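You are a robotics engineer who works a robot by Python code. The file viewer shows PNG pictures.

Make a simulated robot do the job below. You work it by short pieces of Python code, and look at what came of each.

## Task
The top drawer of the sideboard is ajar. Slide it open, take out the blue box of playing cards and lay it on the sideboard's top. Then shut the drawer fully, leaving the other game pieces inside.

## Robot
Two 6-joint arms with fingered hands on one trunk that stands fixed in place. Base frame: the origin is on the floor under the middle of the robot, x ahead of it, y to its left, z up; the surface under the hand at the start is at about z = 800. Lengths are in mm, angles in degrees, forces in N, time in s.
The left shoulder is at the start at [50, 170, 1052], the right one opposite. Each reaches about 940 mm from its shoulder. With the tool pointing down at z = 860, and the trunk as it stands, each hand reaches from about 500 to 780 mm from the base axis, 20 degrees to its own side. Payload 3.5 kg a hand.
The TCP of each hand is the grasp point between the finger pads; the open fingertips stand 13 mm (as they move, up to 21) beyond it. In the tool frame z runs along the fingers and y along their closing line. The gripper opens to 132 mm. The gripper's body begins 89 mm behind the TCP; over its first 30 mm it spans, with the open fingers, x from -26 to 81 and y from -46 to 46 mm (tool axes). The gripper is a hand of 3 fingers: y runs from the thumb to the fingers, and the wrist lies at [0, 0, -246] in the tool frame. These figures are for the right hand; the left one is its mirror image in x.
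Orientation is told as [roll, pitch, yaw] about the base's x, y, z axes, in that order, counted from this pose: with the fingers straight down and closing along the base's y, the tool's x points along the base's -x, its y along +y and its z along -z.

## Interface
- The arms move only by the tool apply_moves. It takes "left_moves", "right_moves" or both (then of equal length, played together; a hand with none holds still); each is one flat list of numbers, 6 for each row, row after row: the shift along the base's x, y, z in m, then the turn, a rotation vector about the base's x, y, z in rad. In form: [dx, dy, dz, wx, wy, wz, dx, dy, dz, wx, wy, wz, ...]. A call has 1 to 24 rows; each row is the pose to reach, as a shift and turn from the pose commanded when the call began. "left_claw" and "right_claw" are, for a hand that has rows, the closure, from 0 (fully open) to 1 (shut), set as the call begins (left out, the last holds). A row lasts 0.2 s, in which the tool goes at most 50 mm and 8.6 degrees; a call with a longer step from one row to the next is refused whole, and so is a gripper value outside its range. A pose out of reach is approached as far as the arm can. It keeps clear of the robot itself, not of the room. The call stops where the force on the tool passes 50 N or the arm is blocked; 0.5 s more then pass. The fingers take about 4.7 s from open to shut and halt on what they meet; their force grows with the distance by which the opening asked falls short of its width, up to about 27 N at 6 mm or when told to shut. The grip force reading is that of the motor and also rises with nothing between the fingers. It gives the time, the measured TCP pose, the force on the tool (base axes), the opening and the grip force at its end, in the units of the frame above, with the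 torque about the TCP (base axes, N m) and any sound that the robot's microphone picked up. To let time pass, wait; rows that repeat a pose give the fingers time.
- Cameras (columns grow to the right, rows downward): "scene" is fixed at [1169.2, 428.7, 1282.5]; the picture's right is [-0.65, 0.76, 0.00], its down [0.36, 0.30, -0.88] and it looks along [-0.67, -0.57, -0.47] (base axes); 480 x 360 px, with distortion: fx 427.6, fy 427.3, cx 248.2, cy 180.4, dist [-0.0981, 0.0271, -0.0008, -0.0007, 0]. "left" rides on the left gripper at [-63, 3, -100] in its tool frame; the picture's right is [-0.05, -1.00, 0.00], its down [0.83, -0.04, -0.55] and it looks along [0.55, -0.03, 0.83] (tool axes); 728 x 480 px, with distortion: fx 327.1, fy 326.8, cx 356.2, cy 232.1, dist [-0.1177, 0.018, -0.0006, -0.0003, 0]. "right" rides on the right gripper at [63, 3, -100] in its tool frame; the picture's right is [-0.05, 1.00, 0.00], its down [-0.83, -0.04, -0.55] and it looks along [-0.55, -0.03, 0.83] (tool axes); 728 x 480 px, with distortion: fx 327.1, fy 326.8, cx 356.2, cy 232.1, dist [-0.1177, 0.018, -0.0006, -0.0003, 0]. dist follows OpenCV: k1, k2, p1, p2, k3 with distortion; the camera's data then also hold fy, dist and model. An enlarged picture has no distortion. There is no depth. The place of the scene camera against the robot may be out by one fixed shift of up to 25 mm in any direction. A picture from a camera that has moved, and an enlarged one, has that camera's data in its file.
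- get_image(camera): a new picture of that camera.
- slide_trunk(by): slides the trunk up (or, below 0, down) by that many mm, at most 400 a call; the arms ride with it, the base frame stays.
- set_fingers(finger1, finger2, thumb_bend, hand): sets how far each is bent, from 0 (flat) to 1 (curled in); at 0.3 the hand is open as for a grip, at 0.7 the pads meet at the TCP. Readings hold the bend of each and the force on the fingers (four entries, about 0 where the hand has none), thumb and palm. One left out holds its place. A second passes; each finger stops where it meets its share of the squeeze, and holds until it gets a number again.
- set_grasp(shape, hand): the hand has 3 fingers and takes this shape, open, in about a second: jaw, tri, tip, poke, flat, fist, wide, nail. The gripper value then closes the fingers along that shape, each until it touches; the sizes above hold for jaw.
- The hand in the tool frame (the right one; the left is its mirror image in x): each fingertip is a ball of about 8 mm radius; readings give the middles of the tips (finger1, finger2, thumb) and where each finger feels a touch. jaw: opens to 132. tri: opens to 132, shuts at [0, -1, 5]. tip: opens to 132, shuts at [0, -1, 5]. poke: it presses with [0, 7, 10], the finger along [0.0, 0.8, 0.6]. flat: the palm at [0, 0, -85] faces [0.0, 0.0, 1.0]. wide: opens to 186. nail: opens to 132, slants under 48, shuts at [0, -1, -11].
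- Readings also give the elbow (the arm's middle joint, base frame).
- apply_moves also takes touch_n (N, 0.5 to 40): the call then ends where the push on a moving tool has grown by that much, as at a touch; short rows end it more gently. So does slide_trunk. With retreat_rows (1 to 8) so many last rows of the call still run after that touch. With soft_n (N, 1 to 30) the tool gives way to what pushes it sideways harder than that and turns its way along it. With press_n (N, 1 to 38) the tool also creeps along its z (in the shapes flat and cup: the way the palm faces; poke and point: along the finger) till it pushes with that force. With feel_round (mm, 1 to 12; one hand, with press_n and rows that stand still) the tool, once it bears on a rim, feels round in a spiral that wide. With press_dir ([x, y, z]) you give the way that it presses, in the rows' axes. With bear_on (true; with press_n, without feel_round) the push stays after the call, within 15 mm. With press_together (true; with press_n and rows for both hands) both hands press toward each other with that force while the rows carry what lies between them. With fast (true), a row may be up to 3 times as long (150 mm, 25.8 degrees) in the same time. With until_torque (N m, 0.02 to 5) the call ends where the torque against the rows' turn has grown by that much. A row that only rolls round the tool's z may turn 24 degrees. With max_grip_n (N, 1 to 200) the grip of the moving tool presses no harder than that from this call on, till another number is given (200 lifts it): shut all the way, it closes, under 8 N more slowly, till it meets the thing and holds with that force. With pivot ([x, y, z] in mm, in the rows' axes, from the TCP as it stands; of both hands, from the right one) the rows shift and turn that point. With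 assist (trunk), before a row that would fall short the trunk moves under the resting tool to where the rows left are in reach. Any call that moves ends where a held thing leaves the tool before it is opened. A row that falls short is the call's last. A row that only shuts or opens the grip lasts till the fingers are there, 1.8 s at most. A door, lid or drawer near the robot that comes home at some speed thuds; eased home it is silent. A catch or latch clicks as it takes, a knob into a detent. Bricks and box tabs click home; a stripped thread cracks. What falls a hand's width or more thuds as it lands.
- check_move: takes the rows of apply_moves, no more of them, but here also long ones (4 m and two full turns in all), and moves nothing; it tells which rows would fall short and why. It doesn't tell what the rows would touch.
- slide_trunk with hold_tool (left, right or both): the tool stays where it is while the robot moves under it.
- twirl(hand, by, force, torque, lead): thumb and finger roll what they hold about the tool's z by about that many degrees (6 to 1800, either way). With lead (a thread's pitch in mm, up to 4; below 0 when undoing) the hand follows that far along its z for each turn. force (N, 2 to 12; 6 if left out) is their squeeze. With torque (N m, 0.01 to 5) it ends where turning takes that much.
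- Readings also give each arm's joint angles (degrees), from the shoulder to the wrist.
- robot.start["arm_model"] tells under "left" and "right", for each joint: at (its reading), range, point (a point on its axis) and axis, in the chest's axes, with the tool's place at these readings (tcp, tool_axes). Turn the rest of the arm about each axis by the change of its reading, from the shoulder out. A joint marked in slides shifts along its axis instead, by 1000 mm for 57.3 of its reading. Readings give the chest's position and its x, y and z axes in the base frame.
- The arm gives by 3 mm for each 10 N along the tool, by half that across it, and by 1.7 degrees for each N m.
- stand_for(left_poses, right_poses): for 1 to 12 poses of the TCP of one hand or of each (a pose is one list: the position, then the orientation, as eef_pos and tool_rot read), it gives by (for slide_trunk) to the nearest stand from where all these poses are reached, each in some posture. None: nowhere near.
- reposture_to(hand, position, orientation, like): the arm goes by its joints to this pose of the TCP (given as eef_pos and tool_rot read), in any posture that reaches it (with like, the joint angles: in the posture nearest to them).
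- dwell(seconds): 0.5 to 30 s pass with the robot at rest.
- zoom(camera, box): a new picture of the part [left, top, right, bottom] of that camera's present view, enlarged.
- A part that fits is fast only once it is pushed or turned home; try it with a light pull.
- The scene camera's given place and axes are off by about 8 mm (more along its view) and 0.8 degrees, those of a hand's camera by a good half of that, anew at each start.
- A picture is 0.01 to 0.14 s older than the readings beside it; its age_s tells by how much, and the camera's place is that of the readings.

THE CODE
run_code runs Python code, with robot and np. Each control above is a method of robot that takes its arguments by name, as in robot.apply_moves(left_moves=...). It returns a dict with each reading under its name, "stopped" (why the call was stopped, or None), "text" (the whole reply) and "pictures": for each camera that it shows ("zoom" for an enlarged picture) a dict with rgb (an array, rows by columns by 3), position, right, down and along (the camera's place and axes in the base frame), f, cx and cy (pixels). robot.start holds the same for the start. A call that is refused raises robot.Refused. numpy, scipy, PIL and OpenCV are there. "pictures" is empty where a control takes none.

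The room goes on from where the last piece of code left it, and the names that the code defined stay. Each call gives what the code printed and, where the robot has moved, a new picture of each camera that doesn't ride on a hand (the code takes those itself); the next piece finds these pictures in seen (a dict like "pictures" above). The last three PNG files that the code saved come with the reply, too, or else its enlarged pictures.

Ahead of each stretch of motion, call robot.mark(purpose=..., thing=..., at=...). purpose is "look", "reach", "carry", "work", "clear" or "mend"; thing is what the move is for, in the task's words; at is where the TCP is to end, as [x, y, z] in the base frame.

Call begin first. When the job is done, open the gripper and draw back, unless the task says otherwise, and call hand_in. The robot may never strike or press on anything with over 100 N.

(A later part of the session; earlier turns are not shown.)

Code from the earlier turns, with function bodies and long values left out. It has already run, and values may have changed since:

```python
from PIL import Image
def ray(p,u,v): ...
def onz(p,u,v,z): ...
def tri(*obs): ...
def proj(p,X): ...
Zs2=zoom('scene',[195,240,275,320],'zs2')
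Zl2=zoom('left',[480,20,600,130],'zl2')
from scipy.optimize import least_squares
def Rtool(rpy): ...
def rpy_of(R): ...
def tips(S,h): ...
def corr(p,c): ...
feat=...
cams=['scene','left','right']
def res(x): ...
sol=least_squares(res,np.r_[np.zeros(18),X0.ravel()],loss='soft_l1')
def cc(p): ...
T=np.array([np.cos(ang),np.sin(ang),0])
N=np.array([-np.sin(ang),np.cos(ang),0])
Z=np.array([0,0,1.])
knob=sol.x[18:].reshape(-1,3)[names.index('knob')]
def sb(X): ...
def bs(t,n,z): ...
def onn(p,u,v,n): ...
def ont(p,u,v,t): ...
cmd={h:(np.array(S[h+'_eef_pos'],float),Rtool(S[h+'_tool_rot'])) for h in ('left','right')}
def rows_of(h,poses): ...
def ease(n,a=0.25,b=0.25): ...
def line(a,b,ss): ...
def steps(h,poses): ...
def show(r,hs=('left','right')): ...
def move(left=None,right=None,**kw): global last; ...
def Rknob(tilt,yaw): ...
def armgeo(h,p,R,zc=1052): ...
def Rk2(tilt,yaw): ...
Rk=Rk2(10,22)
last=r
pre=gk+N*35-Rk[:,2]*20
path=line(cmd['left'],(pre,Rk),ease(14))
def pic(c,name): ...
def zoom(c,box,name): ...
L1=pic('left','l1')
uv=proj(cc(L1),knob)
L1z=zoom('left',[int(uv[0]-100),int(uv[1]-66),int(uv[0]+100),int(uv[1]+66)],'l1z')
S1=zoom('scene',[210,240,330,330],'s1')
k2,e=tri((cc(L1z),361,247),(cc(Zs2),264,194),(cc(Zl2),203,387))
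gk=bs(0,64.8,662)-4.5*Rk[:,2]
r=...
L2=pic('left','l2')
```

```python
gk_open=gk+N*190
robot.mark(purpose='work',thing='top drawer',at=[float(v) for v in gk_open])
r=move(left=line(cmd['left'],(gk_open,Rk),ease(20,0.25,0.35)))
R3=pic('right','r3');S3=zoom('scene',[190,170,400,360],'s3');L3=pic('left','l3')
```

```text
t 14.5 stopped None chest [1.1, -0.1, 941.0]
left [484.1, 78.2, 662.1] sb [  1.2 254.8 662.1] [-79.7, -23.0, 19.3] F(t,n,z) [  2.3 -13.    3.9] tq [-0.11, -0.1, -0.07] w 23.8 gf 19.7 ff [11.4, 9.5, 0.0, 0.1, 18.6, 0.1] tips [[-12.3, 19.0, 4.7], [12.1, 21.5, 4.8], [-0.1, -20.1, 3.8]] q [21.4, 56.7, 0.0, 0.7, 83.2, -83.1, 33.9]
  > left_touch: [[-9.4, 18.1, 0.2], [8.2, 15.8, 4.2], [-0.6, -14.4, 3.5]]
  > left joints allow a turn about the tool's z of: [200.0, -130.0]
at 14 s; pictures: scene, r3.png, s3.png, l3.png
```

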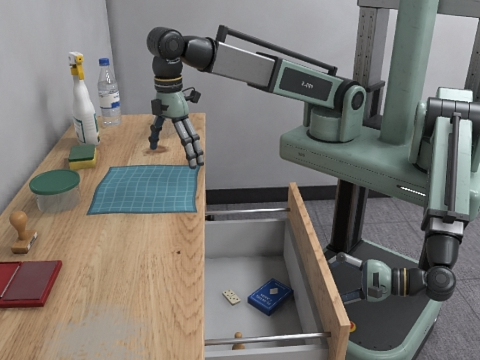

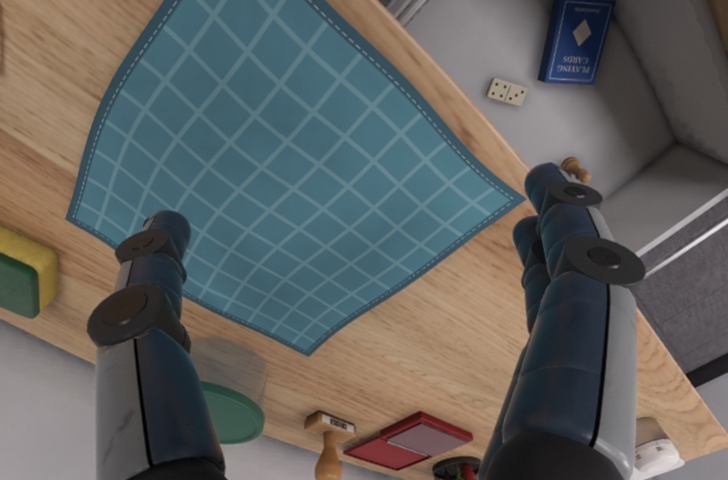

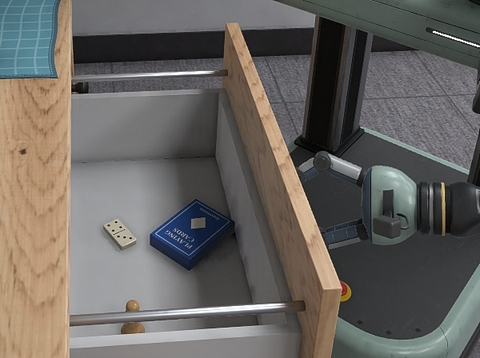

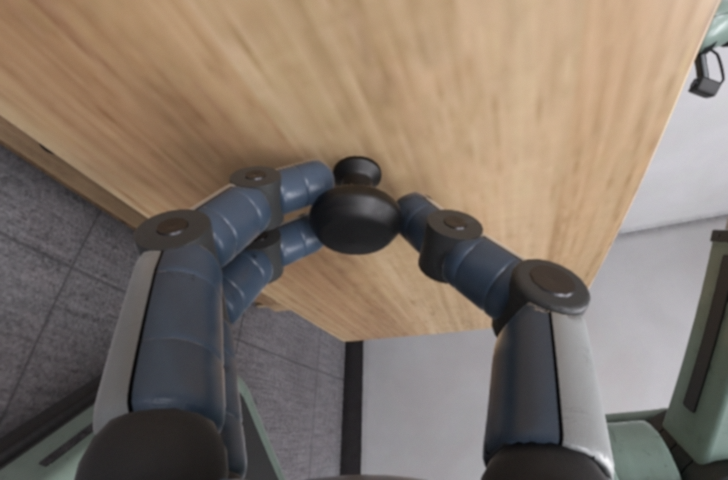

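```python
S4=zoom('scene',[215,262,305,330],'s4');R4=zoom('right',[470,0,660,125],'r4');R5=zoom('right',[370,0,728,300],'r5')
Image.fromarray(S4['rgb']).resize((1440,1074),Image.LANCZOS).save('s4.png')
```

```text
at 14 s; pictures: r4.png, r5.png, s4.png
```

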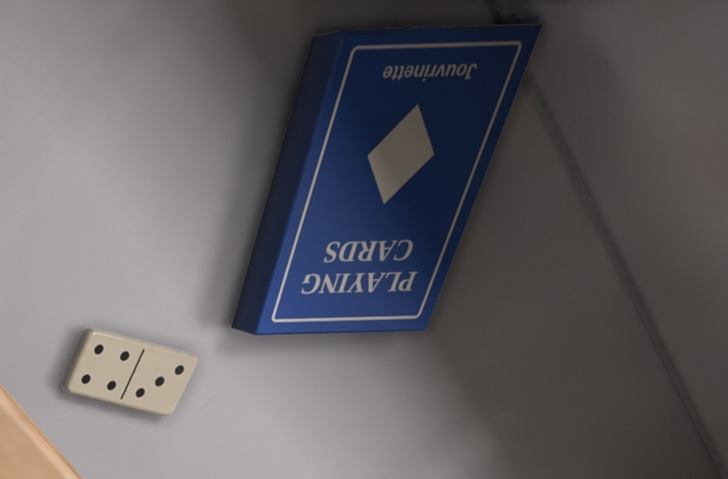

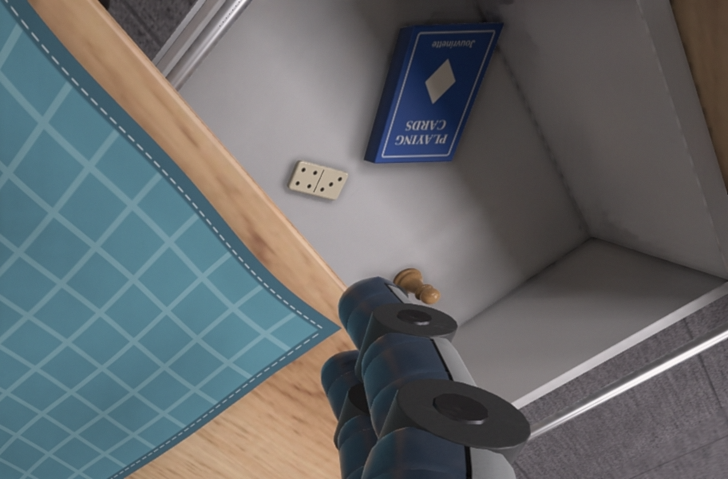

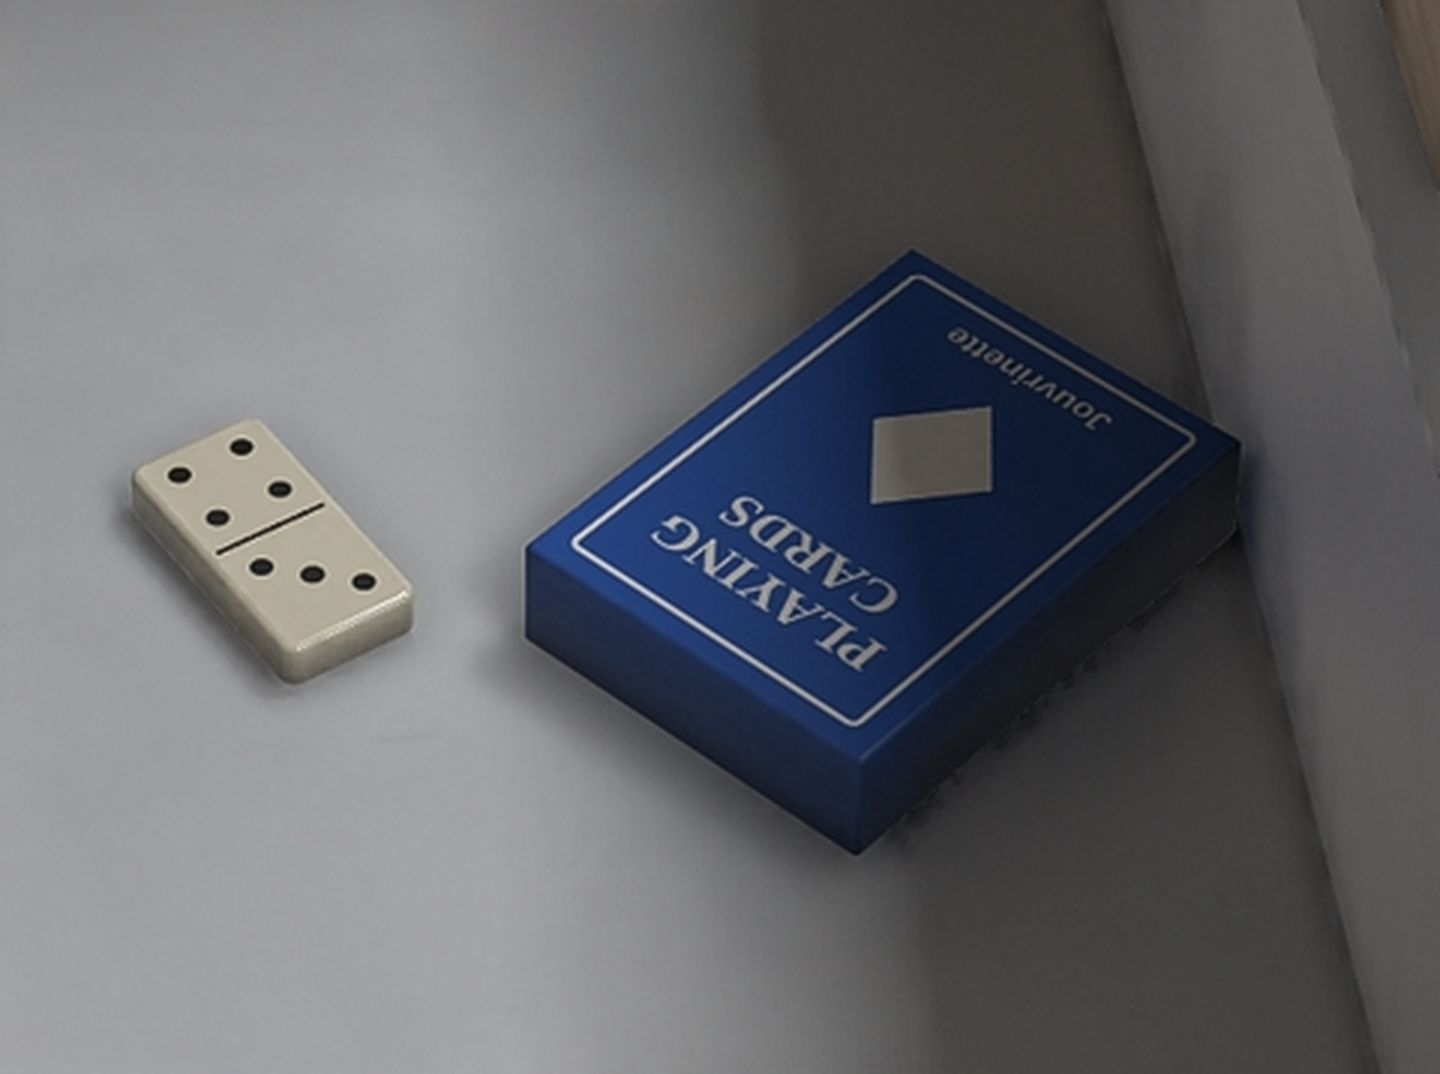

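```python
def s3(u,v): return (cc(S4),(u-1)/3,(v-1)/3)
r4=cc(R4)
B=[]
for a,b in [((911,249),(345,30)),((1241,441),(541,25)),((863,760),(426,329)),((526,546),(255,334))]:
    X,e=tri(s3(*a),(r4,*b));B.append(X);print(X,sb(X),e)
B=np.array(B);print('sides',[round(np.linalg.norm(B[i]-B[(i+1)%4]),1) for i in range(4)])
bc=B.mean(0);bl=(B[2]+B[3]-B[0]-B[1]);bl[2]=0;bl/=np.linalg.norm(bl);bw=np.cross(Z,bl)
print(bc,sb(bc),np.degrees(np.arctan2(bl[1],bl[0])))
X,e=tri(s3(526,638),(r4,232,327));print('bottom',sb(X),e)
X,e=tri(s3(312,574),(r4,160,381));print('domino',X,sb(X),e)
print('dom corners',[onz(*s3(u,v),X[2]) for u,v in [(412,590),(290,650),(250,420)]])
X,e=tri((cc(S3),133,306),(cc(R5),430,295));print('pawn',X,sb(X),e)
print('front',[sb(onz(cc(S3),u,v,777)) for u,v in [(226,23),(238,23),(323,289),(341,288)]])
print('rails',[sb(onn(cc(S3),u,v,216)) for u,v in [(228,72),(303,306)]])
print('walls',[sb(onn(cc(S3),u,v,204)) for u,v in [(218,93),(215,157),(285,326)]],[sb(onn(cc(R5),u,v,204)) for u,v in [(590,238),(725,275)]])
```

```text
[489.6 -54.6 595.9] [-89.2 157.4 595.9] [0.2, 0.2]
[491.5  10.1 595.3] [-42.  201.6 595.3] [0.5, 0.5]
[582.1   7.1 595.9] [ 19.7 135.2 595.9] [0.3, 0.3]
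[580.4 -57.8 596. ] [-27.6  90.6 596. ] [0.2, 0.2]
sides [np.float64(64.7), np.float64(90.6), np.float64(65.0), np.float64(90.9)]
[535.9 -23.8 595.8] [-34.8 146.2 595.8] -1.9821338321464201
bottom [-27.5  90.7 577.7] [0.2, 0.2]
domino [597.6 -85.6 585.8] [-35.2  58.9 585.8] [0.1, 0.1]
dom corners [array([590.2, -71.8, 585.8]), array([611.5, -77.3, 585.8]), array([ 578.7, -115.4,  585.8])]
pawn [695.1  15.5 618.1] [105.2  60.8 618.1] [0.0, 0.0]
front [array([-244.7,  216.4,  777. ]), array([-243.4,  233.3,  777. ]), array([243.6, 215.8, 777. ]), array([243.8, 231.6, 777. ])]
rails [array([-208.8,  216. ,  718.1]), array([201.4, 216. , 710.1])]
walls [array([-211.8,  204. ,  681.7]), array([-207.8,  204. ,  570.9]), array([192.4, 204. , 673.9])] [array([206.2, 204. , 570.9]), array([198.1, 204. , 684.1])]
at 14 s; pictures: none, as the robot has not moved
```

```python
def handpts(w):
    y=w/2+8;pts=[]
    for x,s in ((12,1),(-12,1),(0,-1)):
        pts+=[((x,s*y,5),9),((x,s*(y+64)/2,-17),14),((x,s*64,-43),16),((x,s*34,-85),16)]
    pts+=[((68,3,-112),25),((-35,0,-125),25),((0,0,-120),50),((0,0,-180),45),((0,0,-246),55)]
    return pts
def boxd(q,lo,hi): return np.linalg.norm(np.maximum(0,np.maximum(np.array(lo)-q,q-np.array(hi))))
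obst={'top':([-750,-450,0],[735,0,802]),'panel':([-245,215,547],[245,234,777]),'inner':([-215,202,560],[215,216,700]),'railL':([198,0,560],[220,216,722]),'railR':([-220,0,560],[-198,216,722])}
def clear(poses,w):
    out={}
    for k,(lo,hi) in obst.items():
        out[k]=min((round(boxd(sb(p+R@np.array(c)),lo,hi)-rad,1),i,c) for i,(p,R) in enumerate(poses) for c,rad in handpts(w))
    return out
from scipy.special import comb
def bez(ctrl,ss):
    ctrl=np.array(ctrl,float);n=len(ctrl)-1;u=np.linspace(0,1,1001)
    c=sum(comb(n,i)*(u**i*(1-u)**(n-i))[:,None]*ctrl[i] for i in range(n+1))
    L=np.r_[0,np.cumsum(np.linalg.norm(np.diff(c,axis=0),axis=1))];L/=L[-1]
    return np.array([np.interp(ss,L,c[:,k]) for k in range(3)]).T
gb=bc+19*bl;gb[2]=594
yawg=-182.0
preb=gb+Z*80-N*3
print(gb,sb(gb))
p0=cmd['right'][0]
pos=bez([p0,bs(-70,80,900),bs(-22,110,880),bs(-22,115,760),preb],ease(24,.25,.3))
pathR=[(p,Rtool([0,0,yawg*s])) for p,s in zip(pos,ease(24,.09,.12))]
print(steps('right',pathR));print(clear(pathR,86));print(clear([(gb,Rtool([0,0,yawg]))],86))
print(robot.check_move(right_moves=rows_of('right',pathR))['text'])
pl=bs(-5+19,-72,817)
print(armgeo('right',pl,Rtool([0,0,-135]),941),armgeo('right',gb,Rtool([0,0,-135]),941))
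print(robot.check_move(right_moves=rows_of('right',pathR[1::2]+[(gb,Rtool([0,0,yawg])),(bs(-10,100,860),Rtool([0,0,-160])),(pl+Z*35,Rtool([0,0,-135])),(pl,Rtool([0,0,-135]))]))['text'])
print(np.array(rows_of('right',pathR)).reshape(-1,6)[-4:].round(3).tolist())
```

```text
[554.9 -24.4 594. ] [-21.9 132.2 594. ]
(np.float64(23.258378385343313), np.float64(8.472998137802634))
{'top': (np.float64(35.9), 15, (-12, 64, -43)), 'panel': (np.float64(14.4), 18, (0, -64, -43)), 'inner': (np.float64(13.9), 20, (0, -57.5, -17)), 'railL': (np.float64(156.9), 23, (0, -64, -43)), 'railR': (np.float64(105.0), 23, (-12, 64, -43))}
{'top': (np.float64(55.3), 0, (68, 3, -112)), 'panel': (np.float64(23.3), 0, (0, -64, -43)), 'inner': (np.float64(10.3), 0, (0, -64, -43)), 'railL': (np.float64(150.9), 0, (68, 3, -112)), 'railR': (np.float64(105.0), 0, (-12, 64, -43))}
right hand would fall short: row 23, 24 (row 23: joint 6 at its end (1 is at the shoulder); short by 1.0 mm and 81.0 degrees; another posture of the arm reaches the last pose; with assist the robot looks for a place from which the rows are in reach)
right fingertips at the last pose, as now bent (base frame): [[566.0, -102.0, 670.0], [542.0, -101.0, 669.0], [559.0, 48.0, 670.0]]
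('wrist', array([ 725.2, -142.7, 1063. ]), 'L 687 elev 10 head 2 pitch 100') ('wrist', array([554.9, -24.4, 840. ]), 'L 535 elev -11 head 16 pitch 79')
right hand would fall short: row 12, 13, 14 (row 12: joint 6 at its end (1 is at the shoulder); short by 2.0 mm and 80.0 degrees; another posture of the arm reaches the last pose; with assist the robot looks for a place from which the rows are in reach)
right fingertips at the last pose, as now bent (base frame): [[786.0, -187.0, 813.0], [769.0, -204.0, 812.0], [672.0, -90.0, 813.0]]
[[-0.02, 0.253, -0.206, 0.003, -0.002, -2.946], [-0.02, 0.254, -0.214, 0.003, -0.003, -3.074], [-0.021, 0.254, -0.219, -0.003, 0.003, 3.132], [-0.021, 0.254, -0.22, -0.003, 0.003, 3.107]]
at 14 s; pictures: scene
```

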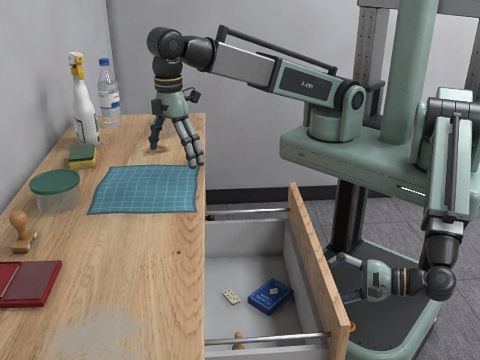

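```python
pos=bez([p0,bs(-70,75,900),bs(-22,105,880),bs(-22,110,760),preb],ease(24,.25,.3))
pathR=[(p,Rtool([0,0,-178*s])) for p,s in zip(pos,ease(24,.1,.14))]
print(steps('right',pathR));print(clear(pathR,86))
txt=robot.check_move(right_moves=rows_of('right',pathR))['text'];print(txt)
if 'would fall short' not in txt:
    robot.mark(purpose='reach',thing='blue box of playing cards',at=[float(v) for v in preb])
    r=move(right=pathR,right_claw=1-86/132)
    R6=pic('right','r6');S6=zoom('scene',[190,190,370,330],'s6')
    print([proj(cc(R6),b) for b in B],[proj(cc(S6),t) for t in tips(r,'right')],[proj(cc(R6),t) for t in tips(r,'right')])
```

```text
(np.float64(23.12071660730331), np.float64(8.42803030303034))
{'top': (np.float64(32.3), 15, (-12, 64, -43)), 'panel': (np.float64(15.6), 18, (0, -64, -43)), 'inner': (np.float64(13.4), 20, (0, -57.5, -17)), 'railL': (np.float64(156.5), 20, (68, 3, -112)), 'railR': (np.float64(107.5), 23, (-12, 64, -43))}
every row is in reach
right fingertips at the last pose, as now bent (base frame): [[571.0, -101.0, 670.0], [547.0, -102.0, 669.0], [554.0, 48.0, 670.0]]
t 20.3 stopped None chest [1.1, 0.2, 941.0]
right [556.5, -27.6, 675.7] sb [-23.  128.9 675.7] [-0.1, 0.1, -177.9] F(t,n,z) [ 0.3 -1.2 -0.4] tq [-0.02, 0.0, 0.02] w 85.2 gf 0.1 ff [0.1, 0.0, 0.0, 0.1, 0.0, 0.1] tips [[12.4, 50.9, 6.4], [-12.1, 50.0, 5.9], [0.0, -51.9, 4.0]] q [-15.7, 87.9, 0.0, 6.1, 0.0, -87.9, 103.7]
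  > left_touch: [[-9.8, 17.6, 0.0], [9.6, 15.7, 3.7], [-0.3, -13.9, 4.0]]
  > right joints allow a turn about the tool's z of: [60.0, -270.0]
[array([396.7, 243.4]), array([301.6, 242.1]), array([289. , 104.9]), array([410.6, 105.5])] [array([146.7, 192.3]), array([164.1, 179. ]), array([248.8, 230.7])] [array([492.8, 179.3]), array([480.7, 235.7]), array([219.9, 225.1])]
at 20 s; pictures: scene, r6.png, s6.png
```

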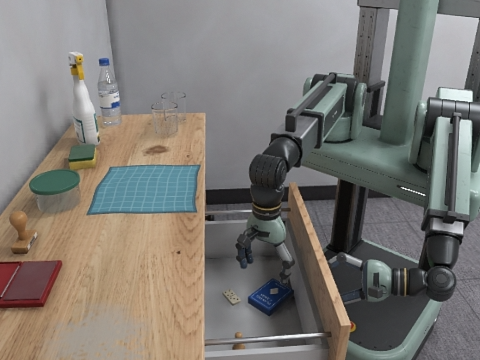

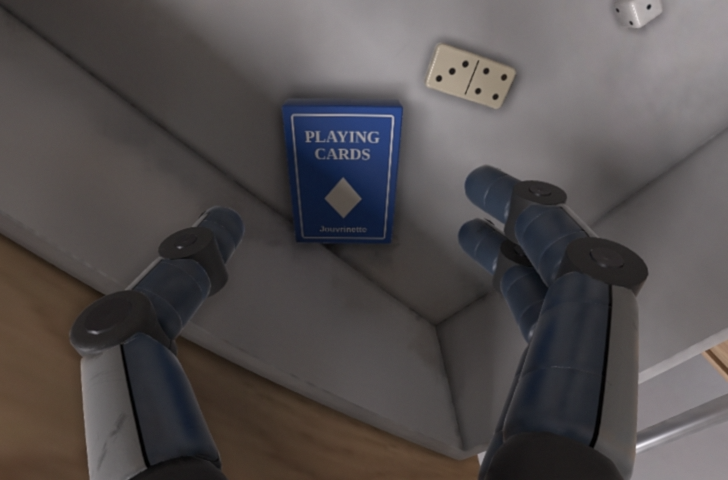

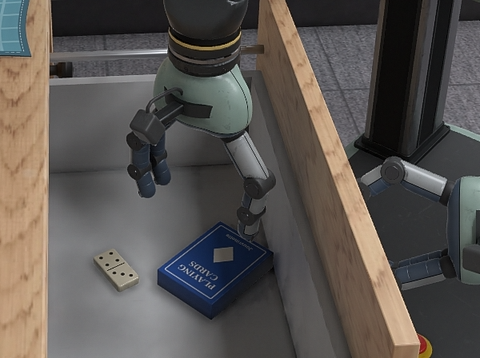

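```python
R7=zoom('right',[190,30,530,270],'r7')
print([proj(cc(R7),b) for b in B],[proj(cc(R7),t) for t in tips(last,'right')])
```

```text
[array([430.3, 426.8]), array([254.2, 424.5]), array([228.6, 165.5]), array([458.1, 167.1])] [array([613.9, 306. ]), array([589.4, 412.9]), array([ 98.6, 392.8])]
at 20 s; pictures: r7.png
```

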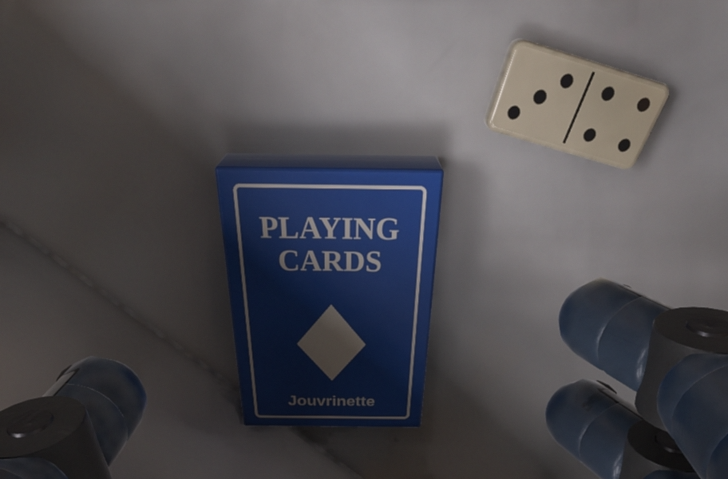

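```python
def q3(u,v): return (S4,(u-1)/3,(v-1)/3)
feat.update({'b0':[q3(911,249),(R4,345,30),(R7,421,426)],'b1':[q3(1241,441),(R4,541,25),(R7,244,424)],'b2':[q3(863,760),(R4,426,329),(R7,216,167)],'b3':[q3(526,546),(R4,255,334),(R7,444,170)],
'b3b':[q3(526,638),(R4,232,327),(R7,438,157)],'dom':[q3(312,574),(R4,160,381),(R7,539.5,97)]})
feat['knob']=feat['knob'][:2]+[(L1z,361,247)]
feat['A']=feat['A'][:3]+[(R5,340,326)]
names=list(feat)
X0=np.array([tri(*[(cc(p),u,v) for p,u,v in feat[n]])[0] for n in names])
sol2=least_squares(res,np.r_[sol.x[:18],X0.ravel()],loss='soft_l1')
print(sol2.x[:18].round(2).tolist(),sol2.cost)
XX=dict(zip(names,sol2.x[18:].reshape(-1,3)))
for n in names: print(n,XX[n],sb(XX[n]))
C={c:sol2.x[6*i:6*i+6] for i,c in enumerate(cams)}
zt=np.mean([XX['b%d'%i][2] for i in range(4)])
B=np.array([onz(cc(R7),u,v,zt) for u,v in [(421,426),(244,424),(216,167),(444,170)]]);print(B,[round(np.linalg.norm(B[i]-B[(i+1)%4]),1) for i in range(4)])
bc=B.mean(0);bl=(B[2]+B[3]-B[0]-B[1]);bl[2]=0;bl/=np.linalg.norm(bl);bw=np.cross(Z,bl)
print(bc,sb(bc),np.degrees(np.arctan2(bl[1],bl[0])))
print('wall foot',[sb(onz(cc(R6),u,v,zt-18.5)) for u,v in [(0,12),(200,166),(437,326)]])
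print('die',sb(onz(cc(R6),640,8,zt-10)))
```

```text
[4.42, -18.56, 7.47, 0.29, 0.5, -0.28, -0.52, 0.56, -1.11, -0.07, -0.15, -0.44, 2.1, -0.79, -3.34, -0.26, -0.05, 0.11] 7.809374815371189
A [ 621.4 -165.2  802.4] [-75.1 -14.  802.4]
B [ 450.2 -329.8  802.2] [-312.5   -8.4  802.2]
C [ 787.3 -337.8  801.9] [ -80.9 -253.4  801.9]
D [ 618.4 -504.   802.6] [-317.8 -250.4  802.6]
knot [742.1 -92.3 800.2] [ 61.7 -48.4 800.2]
estop [219.1  52.8 287.8] [-203.4  425.2  287.8]
led [205.6 -49.2 265.1] [-285.3  363.   265.1]
corner [ 136.7 -629.1  800.1] [-745.7    3.7  800.1]
knob [614.7 -50.5 662.1] [  1.7  71.4 662.1]
dfar [ 459.  -240.3  777.2] [-242.7   48.4  777.2]
b0 [489.2 -52.7 595.3] [-88.2 159.  595.3]
b1 [491.1  12.6 594.5] [-40.5 203.7 594.5]
b2 [582.    9.6 595.4] [ 21.4 137.  595.4]
b3 [580.1 -55.6 595.6] [-26.3  92.4 595.6]
b3b [580.  -55.9 577.8] [-26.5  92.3 577.8]
dom [597.1 -83.  584.8] [-33.8  61.  584.8]
[[489.4 -52.9 595.2]
 [491.5  12.5 595.2]
 [581.9   9.6 595.2]
 [580.  -55.6 595.2]] [np.float64(65.5), np.float64(90.5), np.float64(65.3), np.float64(90.6)]
[535.7 -21.6 595.2] [-33.4 147.9 595.2] -1.771504228719429
wall foot [array([181.6, 209.5, 576.7]), array([ 39.1, 211.6, 576.7]), array([-201. ,  202.4,  576.7])]
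die [-79.1 -36.4 585.2]
at 20 s; pictures: none, as the robot has not moved
```

```python
gb=bc+18*bl;gb[2]=592.8
Rg=Rtool([0,0,-181.8])
robot.mark(purpose='reach',thing='blue box of playing cards',at=[float(v) for v in gb])
pa=cmd['right'][0]
ss=ease(9,.25,.55)
pos=bez([pa,gb+Z*55,gb+Z*30,gb],ss)
pathD=[(p,Rtool([0,0,-178-3.8*min(1,s/0.6)])) for p,s in zip(pos,ss)]
r=move(right=pathD)
R8=pic('right','r8');S8=zoom('scene',[215,245,315,320],'s8')
```

```text
t 22.3 stopped None chest [1.1, 0.2, 941.0]
right [553.7, -23.0, 593.9] sb [-21.7 134.1 593.9] [0.3, 0.1, 178.2] F(t,n,z) [ 0.4 -0.1 -0.2] tq [0.0, -0.04, -0.01] w 85.2 gf 0.0 ff [0.0, 0.0, 0.1, 0.0, 0.0, 0.0] tips [[12.4, 50.9, 6.4], [-12.1, 50.0, 5.9], [0.0, -51.9, 4.0]] q [-16.4, 79.2, 0.0, 6.5, -0.3, -79.3, 108.3]
  > left_touch: [[-8.3, 17.7, 0.5], [8.9, 15.4, 4.2], [0.3, -14.0, 3.6]]
  > right joints allow a turn about the tool's z of: [60.0, -280.0]
at 22 s; pictures: scene, r8.png, s8.png
```

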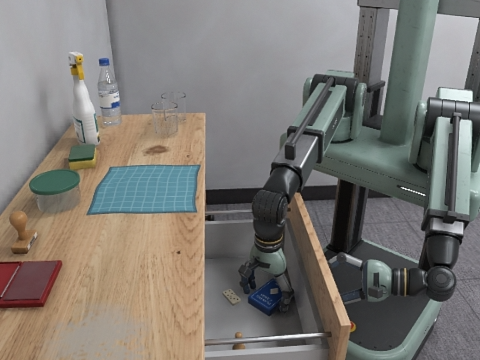

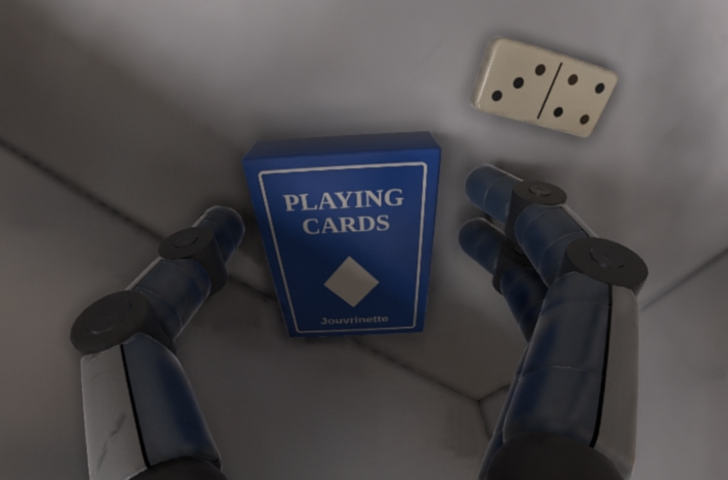

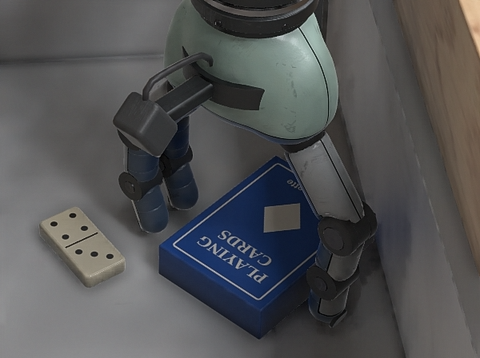

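```python
r=move(right=[cmd['right']],right_claw=1.0,max_grip_n=15)
R9=pic('right','r9');S9=zoom('scene',[215,245,315,320],'s9')
pl=bs(14,-76,817);Rp=Rtool([0,0,-134.8])
ss=ease(22,.25,.3)
pos=bez([gb,gb+Z*110-N*25,bs(-22,115,900),bs(-15,90,930),bs(12,-70,900),pl+Z*10],ss)
pathC=[(p,Rtool([0,0,-181.8+47*(lambda x:x*x*(3-2*x))(np.clip((s-0.15)/0.75,0,1))])) for p,s in zip(pos,ss)]
print(steps('right',pathC));print(clear(pathC,66))
loc=[Rg.T@(np.r_[b[:2],577.5]-gb) for b in B]
for i,(p,R) in enumerate(pathC):
    print(i,sb(p),[round(min(boxd(sb(p+R@c),*obst[k]) for c in loc)) for k in ('top','inner','panel')],armgeo('right',p,R,941)[2])
print(robot.check_move(right_moves=rows_of('right',pathC+[(pl-Z*5,Rp)]))['text'])
```

```text
t 24.7 stopped None chest [1.1, 0.2, 941.0]
right [553.6, -23.0, 593.5] sb [-21.8 134.2 593.5] [0.3, 0.0, 178.3] F(t,n,z) [-1.   0.6  0.1] tq [-0.01, -0.02, 0.02] w 60.5 gf 15.5 ff [7.1, 6.4, 0.1, 0.0, 13.4, 0.0] tips [[11.5, 31.3, 5.2], [-11.4, 32.9, 4.8], [-0.3, -45.2, 4.2]] q [-16.4, 79.2, 0.0, 6.5, -0.3, -79.3, 108.3]
  > left_mean force: [10.12, -6.71, 3.35]
  > left_touch: [[-8.9, 17.7, -0.1], [9.5, 15.6, 4.7], [-0.3, -14.0, 4.4]]
  > right_mean force: [0.23, -0.24, 0.01]
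  > right_touch: [[11.1, 24.5, 5.4], [-11.5, 27.1, 5.1], [-0.7, -40.0, 4.4]]
  > right joints allow a turn about the tool's z of: [60.0, -280.0]
(np.float64(29.504525027651876), np.float64(5.856368679266009))
{'top': (np.float64(11.0), 21, (-12, 41.0, 5)), 'panel': (np.float64(21.3), 0, (0, -64, -43)), 'inner': (np.float64(8.3), 0, (0, -64, -43)), 'railL': (np.float64(150.0), 0, (68, 3, -112)), 'railR': (np.float64(105.9), 0, (-12, 64, -43))}
0 [-21.1 134.1 595.4] [92, 0, 12] L 535 elev -11 head 16 pitch 79
1 [-21.1 132.5 603.3] [90, 1, 14] L 534 elev -10 head 16 pitch 80
2 [-21.1 130.1 616.5] [88, 3, 16] L 533 elev -8 head 16 pitch 82
3 [-21.1 127.2 635. ] [85, 6, 19] L 532 elev -6 head 16 pitch 84
4 [-21.1 124.  659. ] [82, 9, 22] L 531 elev -4 head 15 pitch 86
5 [-21.  120.6 687.6] [78, 13, 26] L 532 elev -1 head 15 pitch 89
6 [-20.8 117.2 716.9] [75, 17, 30] L 534 elev 2 head 15 pitch 92
7 [-20.4 113.3 746.2] [71, 38, 36] L 539 elev 5 head 14 pitch 95
8 [-19.7 108.5 775.3] [66, 67, 43] L 545 elev 8 head 14 pitch 98
9 [-18.7 102.1 804. ] [60, 97, 54] L 554 elev 11 head 13 pitch 101
10 [-17.   92.9 832. ] [54, 128, 77] L 567 elev 14 head 13 pitch 104
11 [-14.5  79.1 857.9] [57, 160, 107] L 583 elev 16 head 12 pitch 106
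12 [-10.7  58.6 878.5] [65, 190, 140] L 603 elev 18 head 10 pitch 108
13 [ -5.8  31.9 889.6] [72, 217, 172] L 625 elev 18 head 8 pitch 108
14 [ -0.5   3.  890.1] [73, 238, 200] L 646 elev 18 head 7 pitch 108
15 [  4.4 -24.2 882.7] [65, 255, 224] L 664 elev 16 head 5 pitch 106
16 [  8.2 -45.6 871.3] [54, 265, 241] L 677 elev 15 head 4 pitch 105
17 [ 11.  -60.8 858.5] [41, 271, 252] L 686 elev 14 head 3 pitch 104
18 [ 12.7 -70.  846. ] [29, 273, 258] L 690 elev 13 head 2 pitch 103
19 [ 13.6 -74.4 835.8] [18, 272, 260] L 692 elev 12 head 2 pitch 102
20 [ 13.9 -75.8 829.2] [12, 270, 261] L 691 elev 11 head 2 pitch 101
21 [ 14. -76. 827.] [10, 269, 261] L 691 elev 11 head 2 pitch 101
every row is in reach
right fingertips at the last pose, as now bent (base frame): [[758.0, -160.0, 807.0], [743.0, -178.0, 807.0], [695.0, -114.0, 808.0]]
at 25 s; pictures: scene, r9.png, s9.png
```

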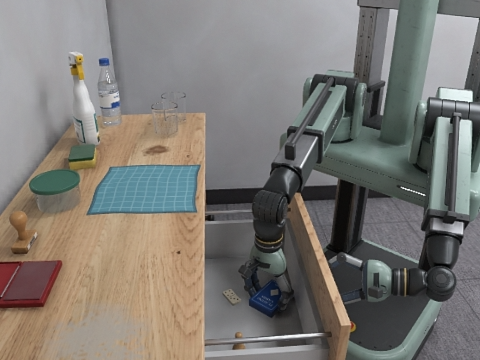

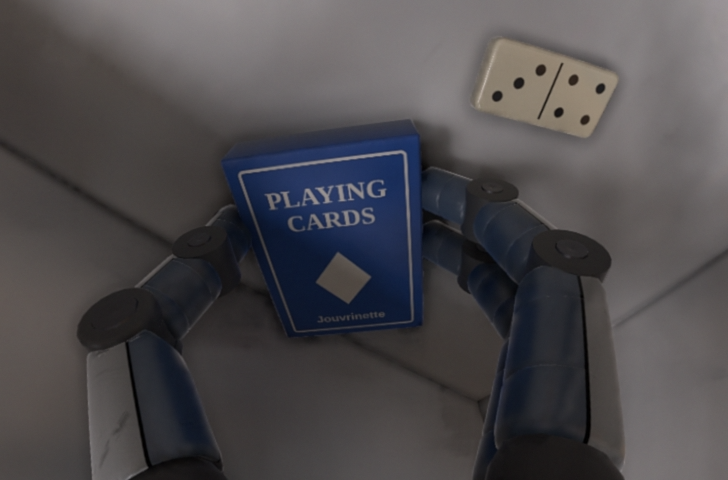

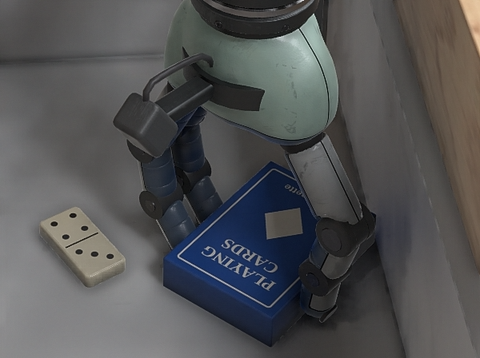

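```python
pl=bs(14,-79,817)
pos=bez([gb,gb+Z*110-N*30,bs(-22,115,885),bs(-15,90,915),bs(12,-72,890),pl+Z*10],ss)
pathC=[(p,q[1]) for p,q in zip(pos,pathC)]
print(min(boxd(sb(p+R@c),*obst['top']) for c in loc for p,R in pathC[:17]))
robot.mark(purpose='carry',thing='blue box of playing cards',at=[float(v) for v in pl])
r=move(right=pathC)
R10=pic('right','r10');S10=zoom('scene',[120,180,220,255],'s10')
```

```text
48.63589474539346
t 29.5 stopped None chest [1.3, 0.1, 941.0]
right [728.1, -147.8, 827.0] sb [ 12.4 -77.6 827. ] [0.1, -0.1, -134.9] F(t,n,z) [-1.   0.1 -0.8] tq [0.01, 0.01, 0.02] w 60.5 gf 15.4 ff [7.8, 7.0, 0.0, 0.0, 14.8, 0.0] tips [[11.5, 31.3, 5.2], [-12.0, 32.5, 5.4], [-0.3, -45.2, 4.2]] q [-1.9, 101.1, 0.0, 15.6, -0.2, -101.0, 46.7]
  > left_touch: [[-9.2, 18.1, 0.4], [8.6, 16.1, 4.5], [-0.4, -14.4, 3.9]]
  > right_touch: [[10.4, 25.0, 4.7], [-12.5, 26.9, 5.2], [0.1, -39.9, 4.5]]
  > right joints allow a turn about the tool's z of: [120.0, -210.0]
at 30 s; pictures: scene, r10.png, s10.png
```

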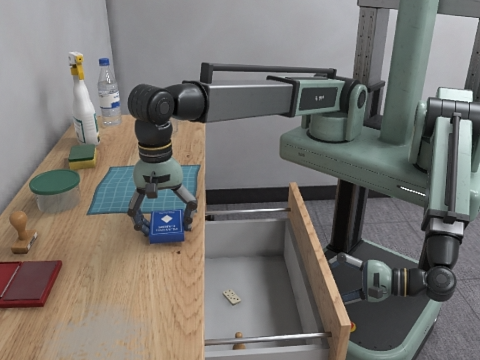

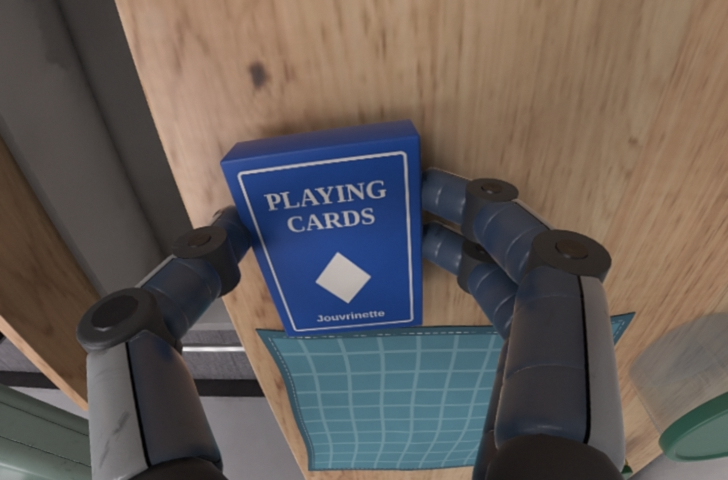

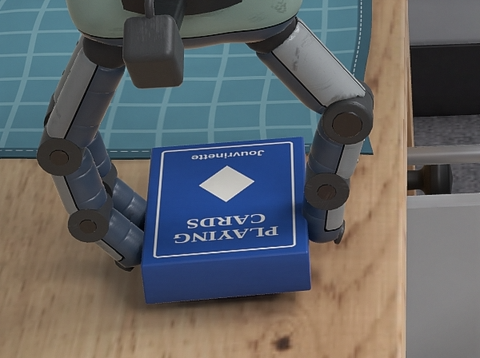

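```python
print('cloth edge',[sb(onz(cc(R10),u,v,802)) for u,v in [(257,329),(430,326),(490,325)]],'box far end',[sb(onz(cc(R10),u,v,829)) for u,v in [(286,336),(423,326)]])
robot.mark(purpose='carry',thing='blue box of playing cards',at=[float(v) for v in pl])
r=move(right=[(pl+Z*d,Rp) for d in (6,3,1,-0.5,-2,-3.5,-5)],touch_n=2.0)
S11=zoom('scene',[130,195,210,255],'s11')
```

```text
cloth edge [array([-74.9, -16.8, 802. ]), array([ -78.1, -120.1,  802. ]), array([ -80.6, -157. ,  802. ])] box far end [array([-48.2, -44.1, 829. ]), array([ -44.8, -109.2,  829. ])]
t 31.2 stopped stopped in row 6 (right hand): the force on the tool changed by as much as was asked; the commanded pose now lies on the row's line, as far along as the tool got chest [0.9, 0.4, 940.9]
right [729.5, -147.8, 819.4] sb [ 13.4 -78.6 819.4] [0.1, -0.1, -134.9] F(t,n,z) [ 0.3 -0.4 -1.6] tq [0.0, 0.0, -0.02] w 60.5 gf 14.7 ff [7.8, 7.6, 0.1, 0.1, 15.4, 0.0] tips [[11.5, 31.3, 5.2], [-12.0, 32.5, 5.4], [-0.3, -45.2, 4.2]] q [-2.0, 100.4, 0.0, 15.5, -0.3, -100.3, 46.7]
  > left_touch: [[-8.1, 17.3, -1.3], [8.9, 16.5, 3.6], [0.1, -13.5, 2.5]]
  > right_touch: [[10.9, 24.8, 6.1], [-11.7, 27.5, 5.6], [-0.5, -39.4, 3.8]]
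  > right joints allow a turn about the tool's z of: [120.0, -210.0]
  > stopped in row 6 (right hand): the force on the tool changed by as much as was asked; the commanded pose now lies on the row's line, as far along as the tool got
at 31 s; pictures: scene, s11.png
```

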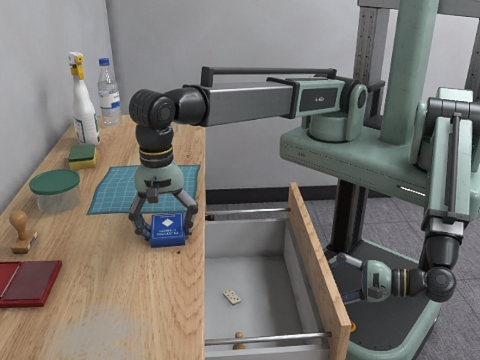

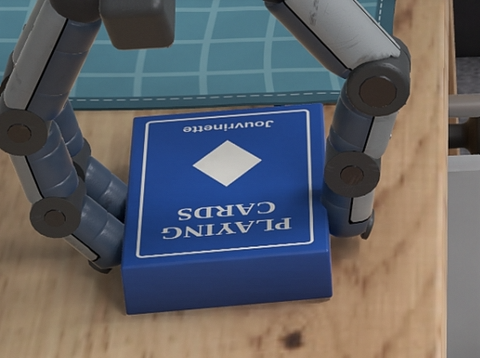

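```python
p,R=cmd['right']
r=move(right=[(p-Z*2.2,R)])
robot.mark(purpose='clear',thing='blue box of playing cards',at=[float(v) for v in cmd['right'][0]])
r=move(right=[cmd['right']],right_claw=1-95/132)
R12=pic('right','r12');S12=zoom('scene',[130,195,210,255],'s12')
```

```text
t 31.6 stopped None chest [0.9, 0.4, 941.0]
right [729.6, -147.8, 818.9] sb [ 13.5 -78.7 818.9] [0.1, -0.1, -134.9] F(t,n,z) [ 0.3 -0.   1.2] tq [-0.01, 0.02, 0.01] w 60.5 gf 14.8 ff [7.8, 7.4, 0.0, 0.1, 15.3, 0.0] tips [[11.5, 31.3, 5.2], [-12.0, 32.5, 5.4], [-0.3, -45.2, 4.2]] q [-2.0, 100.3, 0.0, 15.5, -0.2, -100.2, 46.7]
  > left_touch: [[-7.2, 17.3, -0.6], [9.1, 16.0, 4.1], [0.1, -14.2, 2.4]]
  > right_touch: [[10.7, 25.7, 5.8], [-12.6, 26.9, 4.7], [0.0, -39.8, 4.0]]
  > right joints allow a turn about the tool's z of: [120.0, -210.0]
t 33.0 stopped None chest [1.0, 0.3, 941.0]
right [730.0, -148.4, 815.6] sb [ 13.3 -79.4 815.6] [0.1, -0.1, -134.9] F(t,n,z) [-0.8 -0.5 -0.1] tq [-0.02, 0.0, 0.0] w 96.1 gf 0.0 ff [0.0, 0.1, 0.1, 0.1, 0.0, 0.0] tips [[12.5, 55.1, 6.0], [-11.9, 54.6, 5.4], [-0.6, -57.5, 3.8]] q [-2.0, 100.2, 0.0, 15.5, -0.2, -100.1, 46.7]
  > left_mean force: [1.96, -1.3, 0.12]
  > left_touch: [[-7.7, 16.2, -1.5], [8.6, 16.1, 3.2], [0.3, -13.6, 3.0]]
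  > right_mean force: [-0.1, -0.05, 0.96]
  > right joints allow a turn about the tool's z of: [120.0, -210.0]
at 33 s; pictures: scene, r12.png, s12.png
```

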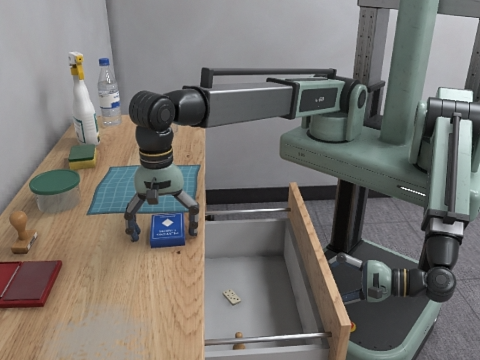

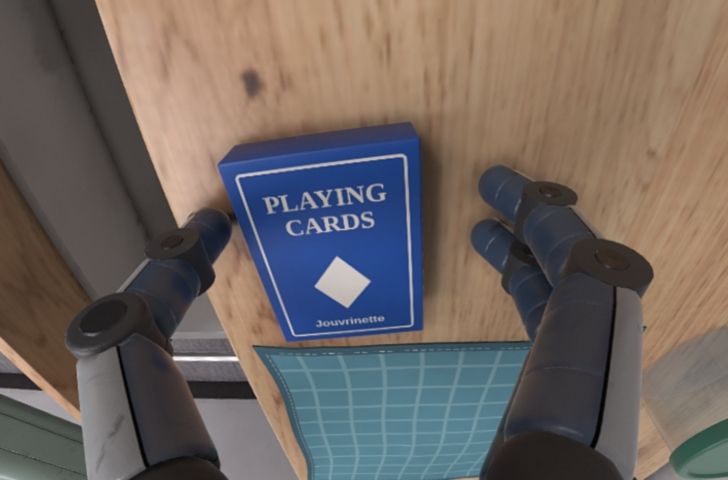

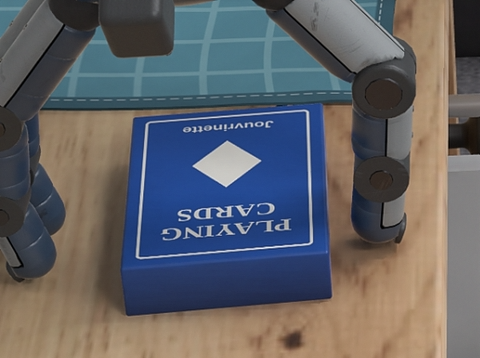

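```python
p,R=cmd['right']
up=bs(-40,-15,920)
robot.mark(purpose='clear',thing='blue box of playing cards',at=[float(v) for v in up])
pos=bez([p,p+Z*55-T*4,p+Z*95-T*15+N*15,up],ease(8,.3,.4))
r=move(right=[(q,R) for q in pos],right_claw=0.0)
X,e=tri((cc(L1),114,164),(cc(L2),75,217),(cc(Zl2),29,191));print('lower knob',sb(X),e)
X,e=tri((cc(L1),125,148),(cc(L2),88,194),(cc(Zl2),55,168));print('lower knob base',sb(X),e)
R13=pic('right','r13');L13=pic('left','l13');show(r,['left'])
```

```text
t 35.0 stopped None chest [0.9, 0.3, 941.0]
right [646.3, -142.9, 917.8] sb [-41.7 -16.1 917.8] [0.2, -0.1, -134.9] F(t,n,z) [-0.4 -0.3 -0.4] tq [0.03, -0.01, 0.0] w 131.5 gf 0.0 ff [0.0, 0.1, 0.1, 0.0, 0.0, 0.0] tips [[12.1, 72.9, 4.7], [-12.1, 73.3, 4.7], [0.4, -74.4, 4.1]] q [-2.8, 110.6, 0.0, 12.4, -0.3, -110.4, 47.5]
  > left_touch: [[-8.3, 17.9, -1.8], [8.2, 15.1, 3.4], [0.2, -13.8, 3.4]]
  > right joints allow a turn about the tool's z of: [120.0, -220.0]
lower knob [ 49.5  66.8 527.9] [17.3, 17.3, 28.7]
lower knob base [ 48.8  52.3 526.5] [17.8, 17.1, 29.1]
t 35.0 stopped None chest [0.9, 0.3, 941.0]
left [483.5, 79.3, 660.1] sb [  1.6 256.  660.1] [-79.9, -23.1, 19.2] F(t,n,z) [-0.4 -2.9 -1. ] tq [-0.07, -0.06, -0.1] w 24.2 gf 20.0 ff [8.5, 11.9, 0.0, 0.1, 17.3, 0.0] tips [[-12.0, 18.0, 4.2], [12.0, 20.7, 5.0], [-0.1, -20.1, 3.8]] q [21.4, 56.7, 0.0, 0.8, 83.2, -83.4, 33.9]
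  > left_touch: [[-8.3, 17.9, -1.8], [8.2, 15.1, 3.4], [0.2, -13.8, 3.4]]
  > right joints allow a turn about the tool's z of: [120.0, -220.0]
at 35 s; pictures: scene, r13.png, l13.png
```

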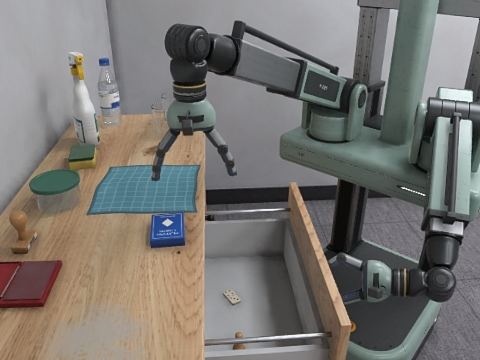

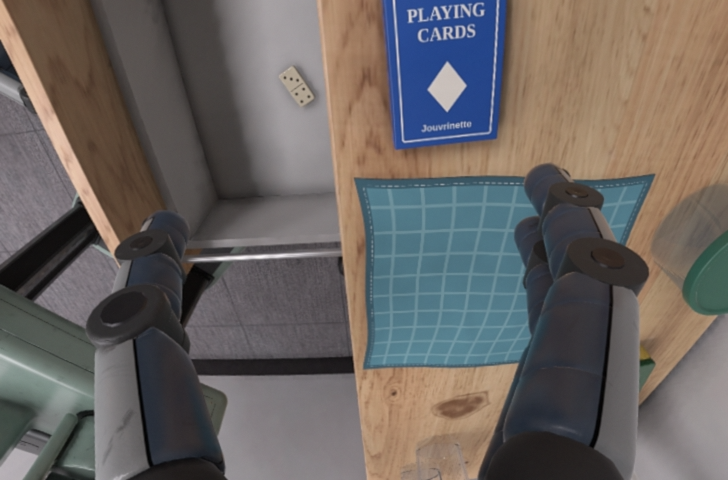

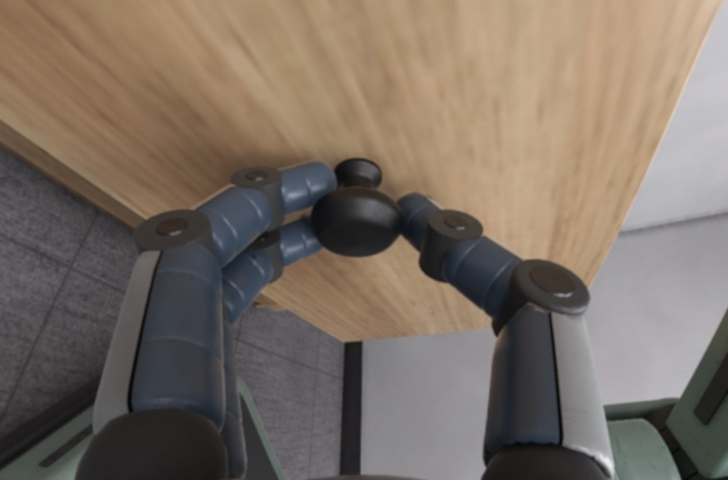

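```python
for p,u,v in [(L1,114,164),(L2,75,217),(Zl2,29,191),(L1,125,148),(L2,88,194),(Zl2,55,168),(L1,364,127),(L1,365,98)]: print(sb(ont(cc(p),u,v,1.0)))
print(tri((cc(L1),114,164),(cc(L2),75,217)),sb(tri((cc(L1),114,164),(cc(L2),75,217))[0]))
print(robot.check_move(left_moves=rows_of('left',[(gk+N*d,Rk) for d in (100,0,-40,-60,-80)]))['text'])
```

```text
[  1.    9.5 428.5]
[  1.   10.8 430.5]
[  1.   12.5 200.2]
[  1.   -8.8 431.9]
[  1.  -11.2 430.9]
[  1.   -9.1 200.2]
[  1.  71. 662.]
[  1.   48.  662.2]
(array([657.5, -93.3, 430.6]), [0.3, 0.3]) [  1.4  10.9 430.6]
every row is in reach
left fingertips at the last pose, as now bent (base frame): [[693.0, -105.0, 650.0], [673.0, -112.0, 637.0], [671.0, -120.0, 679.0]]
at 35 s; pictures: scene
```

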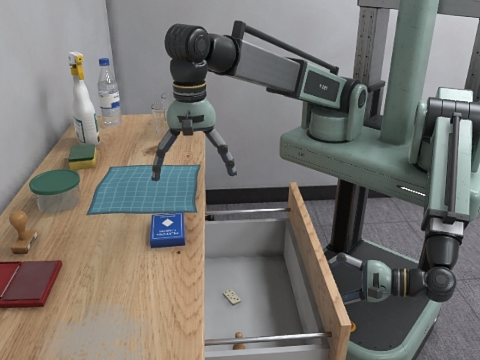

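```python
robot.mark(purpose='work',thing='top drawer',at=[float(v) for v in gk-N*60])
r=move(left=line(cmd['left'],(gk-N*50,Rk),ease(22,0.22,0.35)))
if not r['stopped']:
    r=move(left=[(gk-N*d,Rk) for d in np.arange(53,76,2.5)],touch_n=12)
L14=pic('left','l14');S14=zoom('scene',[170,170,290,350],'s14');R14=pic('right','r14')
```

```text
t 39.9 stopped None chest [0.5, 0.4, 941.0]
left [648.7, -88.2, 661.0] sb [ -1.1  20.7 661. ] [-79.4, -22.6, 19.6] F(t,n,z) [-6.7 12.3 -0.1] tq [0.08, 0.17, 0.35] w 23.2 gf 19.8 ff [27.7, 14.3, 0.0, 0.1, 18.1, 0.0] tips [[-12.2, 14.1, 2.3], [12.2, 19.1, 3.8], [0.2, -18.0, 4.0]] q [-4.0, 64.7, 0.0, 7.8, 92.8, -60.8, 43.5]
  > left_touch: [[-15.4, 14.0, 7.8], [9.2, 16.3, 0.9], [0.6, -14.4, -2.3]]
  > left joints allow a turn about the tool's z of: [210.0, -130.0]
t 42.5 stopped stopped in row 10 (left hand): the force on the tool changed by as much as was asked; the commanded pose now lies on the row's line, as far along as the tool got chest [1.0, 0.2, 941.0]
left [662.5, -100.0, 660.6] sb [  0.2   2.6 660.6] [-79.2, -22.3, 19.9] F(t,n,z) [-3.   5.7  0.2] tq [0.08, 0.14, 0.27] w 23.0 gf 19.8 ff [24.6, 8.8, 0.0, 0.0, 18.2, 0.0] tips [[-11.5, 13.5, 1.0], [12.6, 19.9, 5.5], [0.2, -18.0, 4.0]] q [-5.4, 65.3, 0.0, 8.4, 92.9, -59.2, 44.5]
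  > left_touch: [[-13.9, 13.7, 5.9], [8.9, 16.6, 0.6], [1.5, -15.2, -2.4]]
  > left joints allow a turn about the tool's z of: [210.0, -130.0]
  > heard: click
  > stopped in row 10 (left hand): the force on the tool changed by as much as was asked; the commanded pose now lies on the row's line, as far along as the tool got
at 43 s; pictures: scene, l14.png, s14.png, r14.png
```

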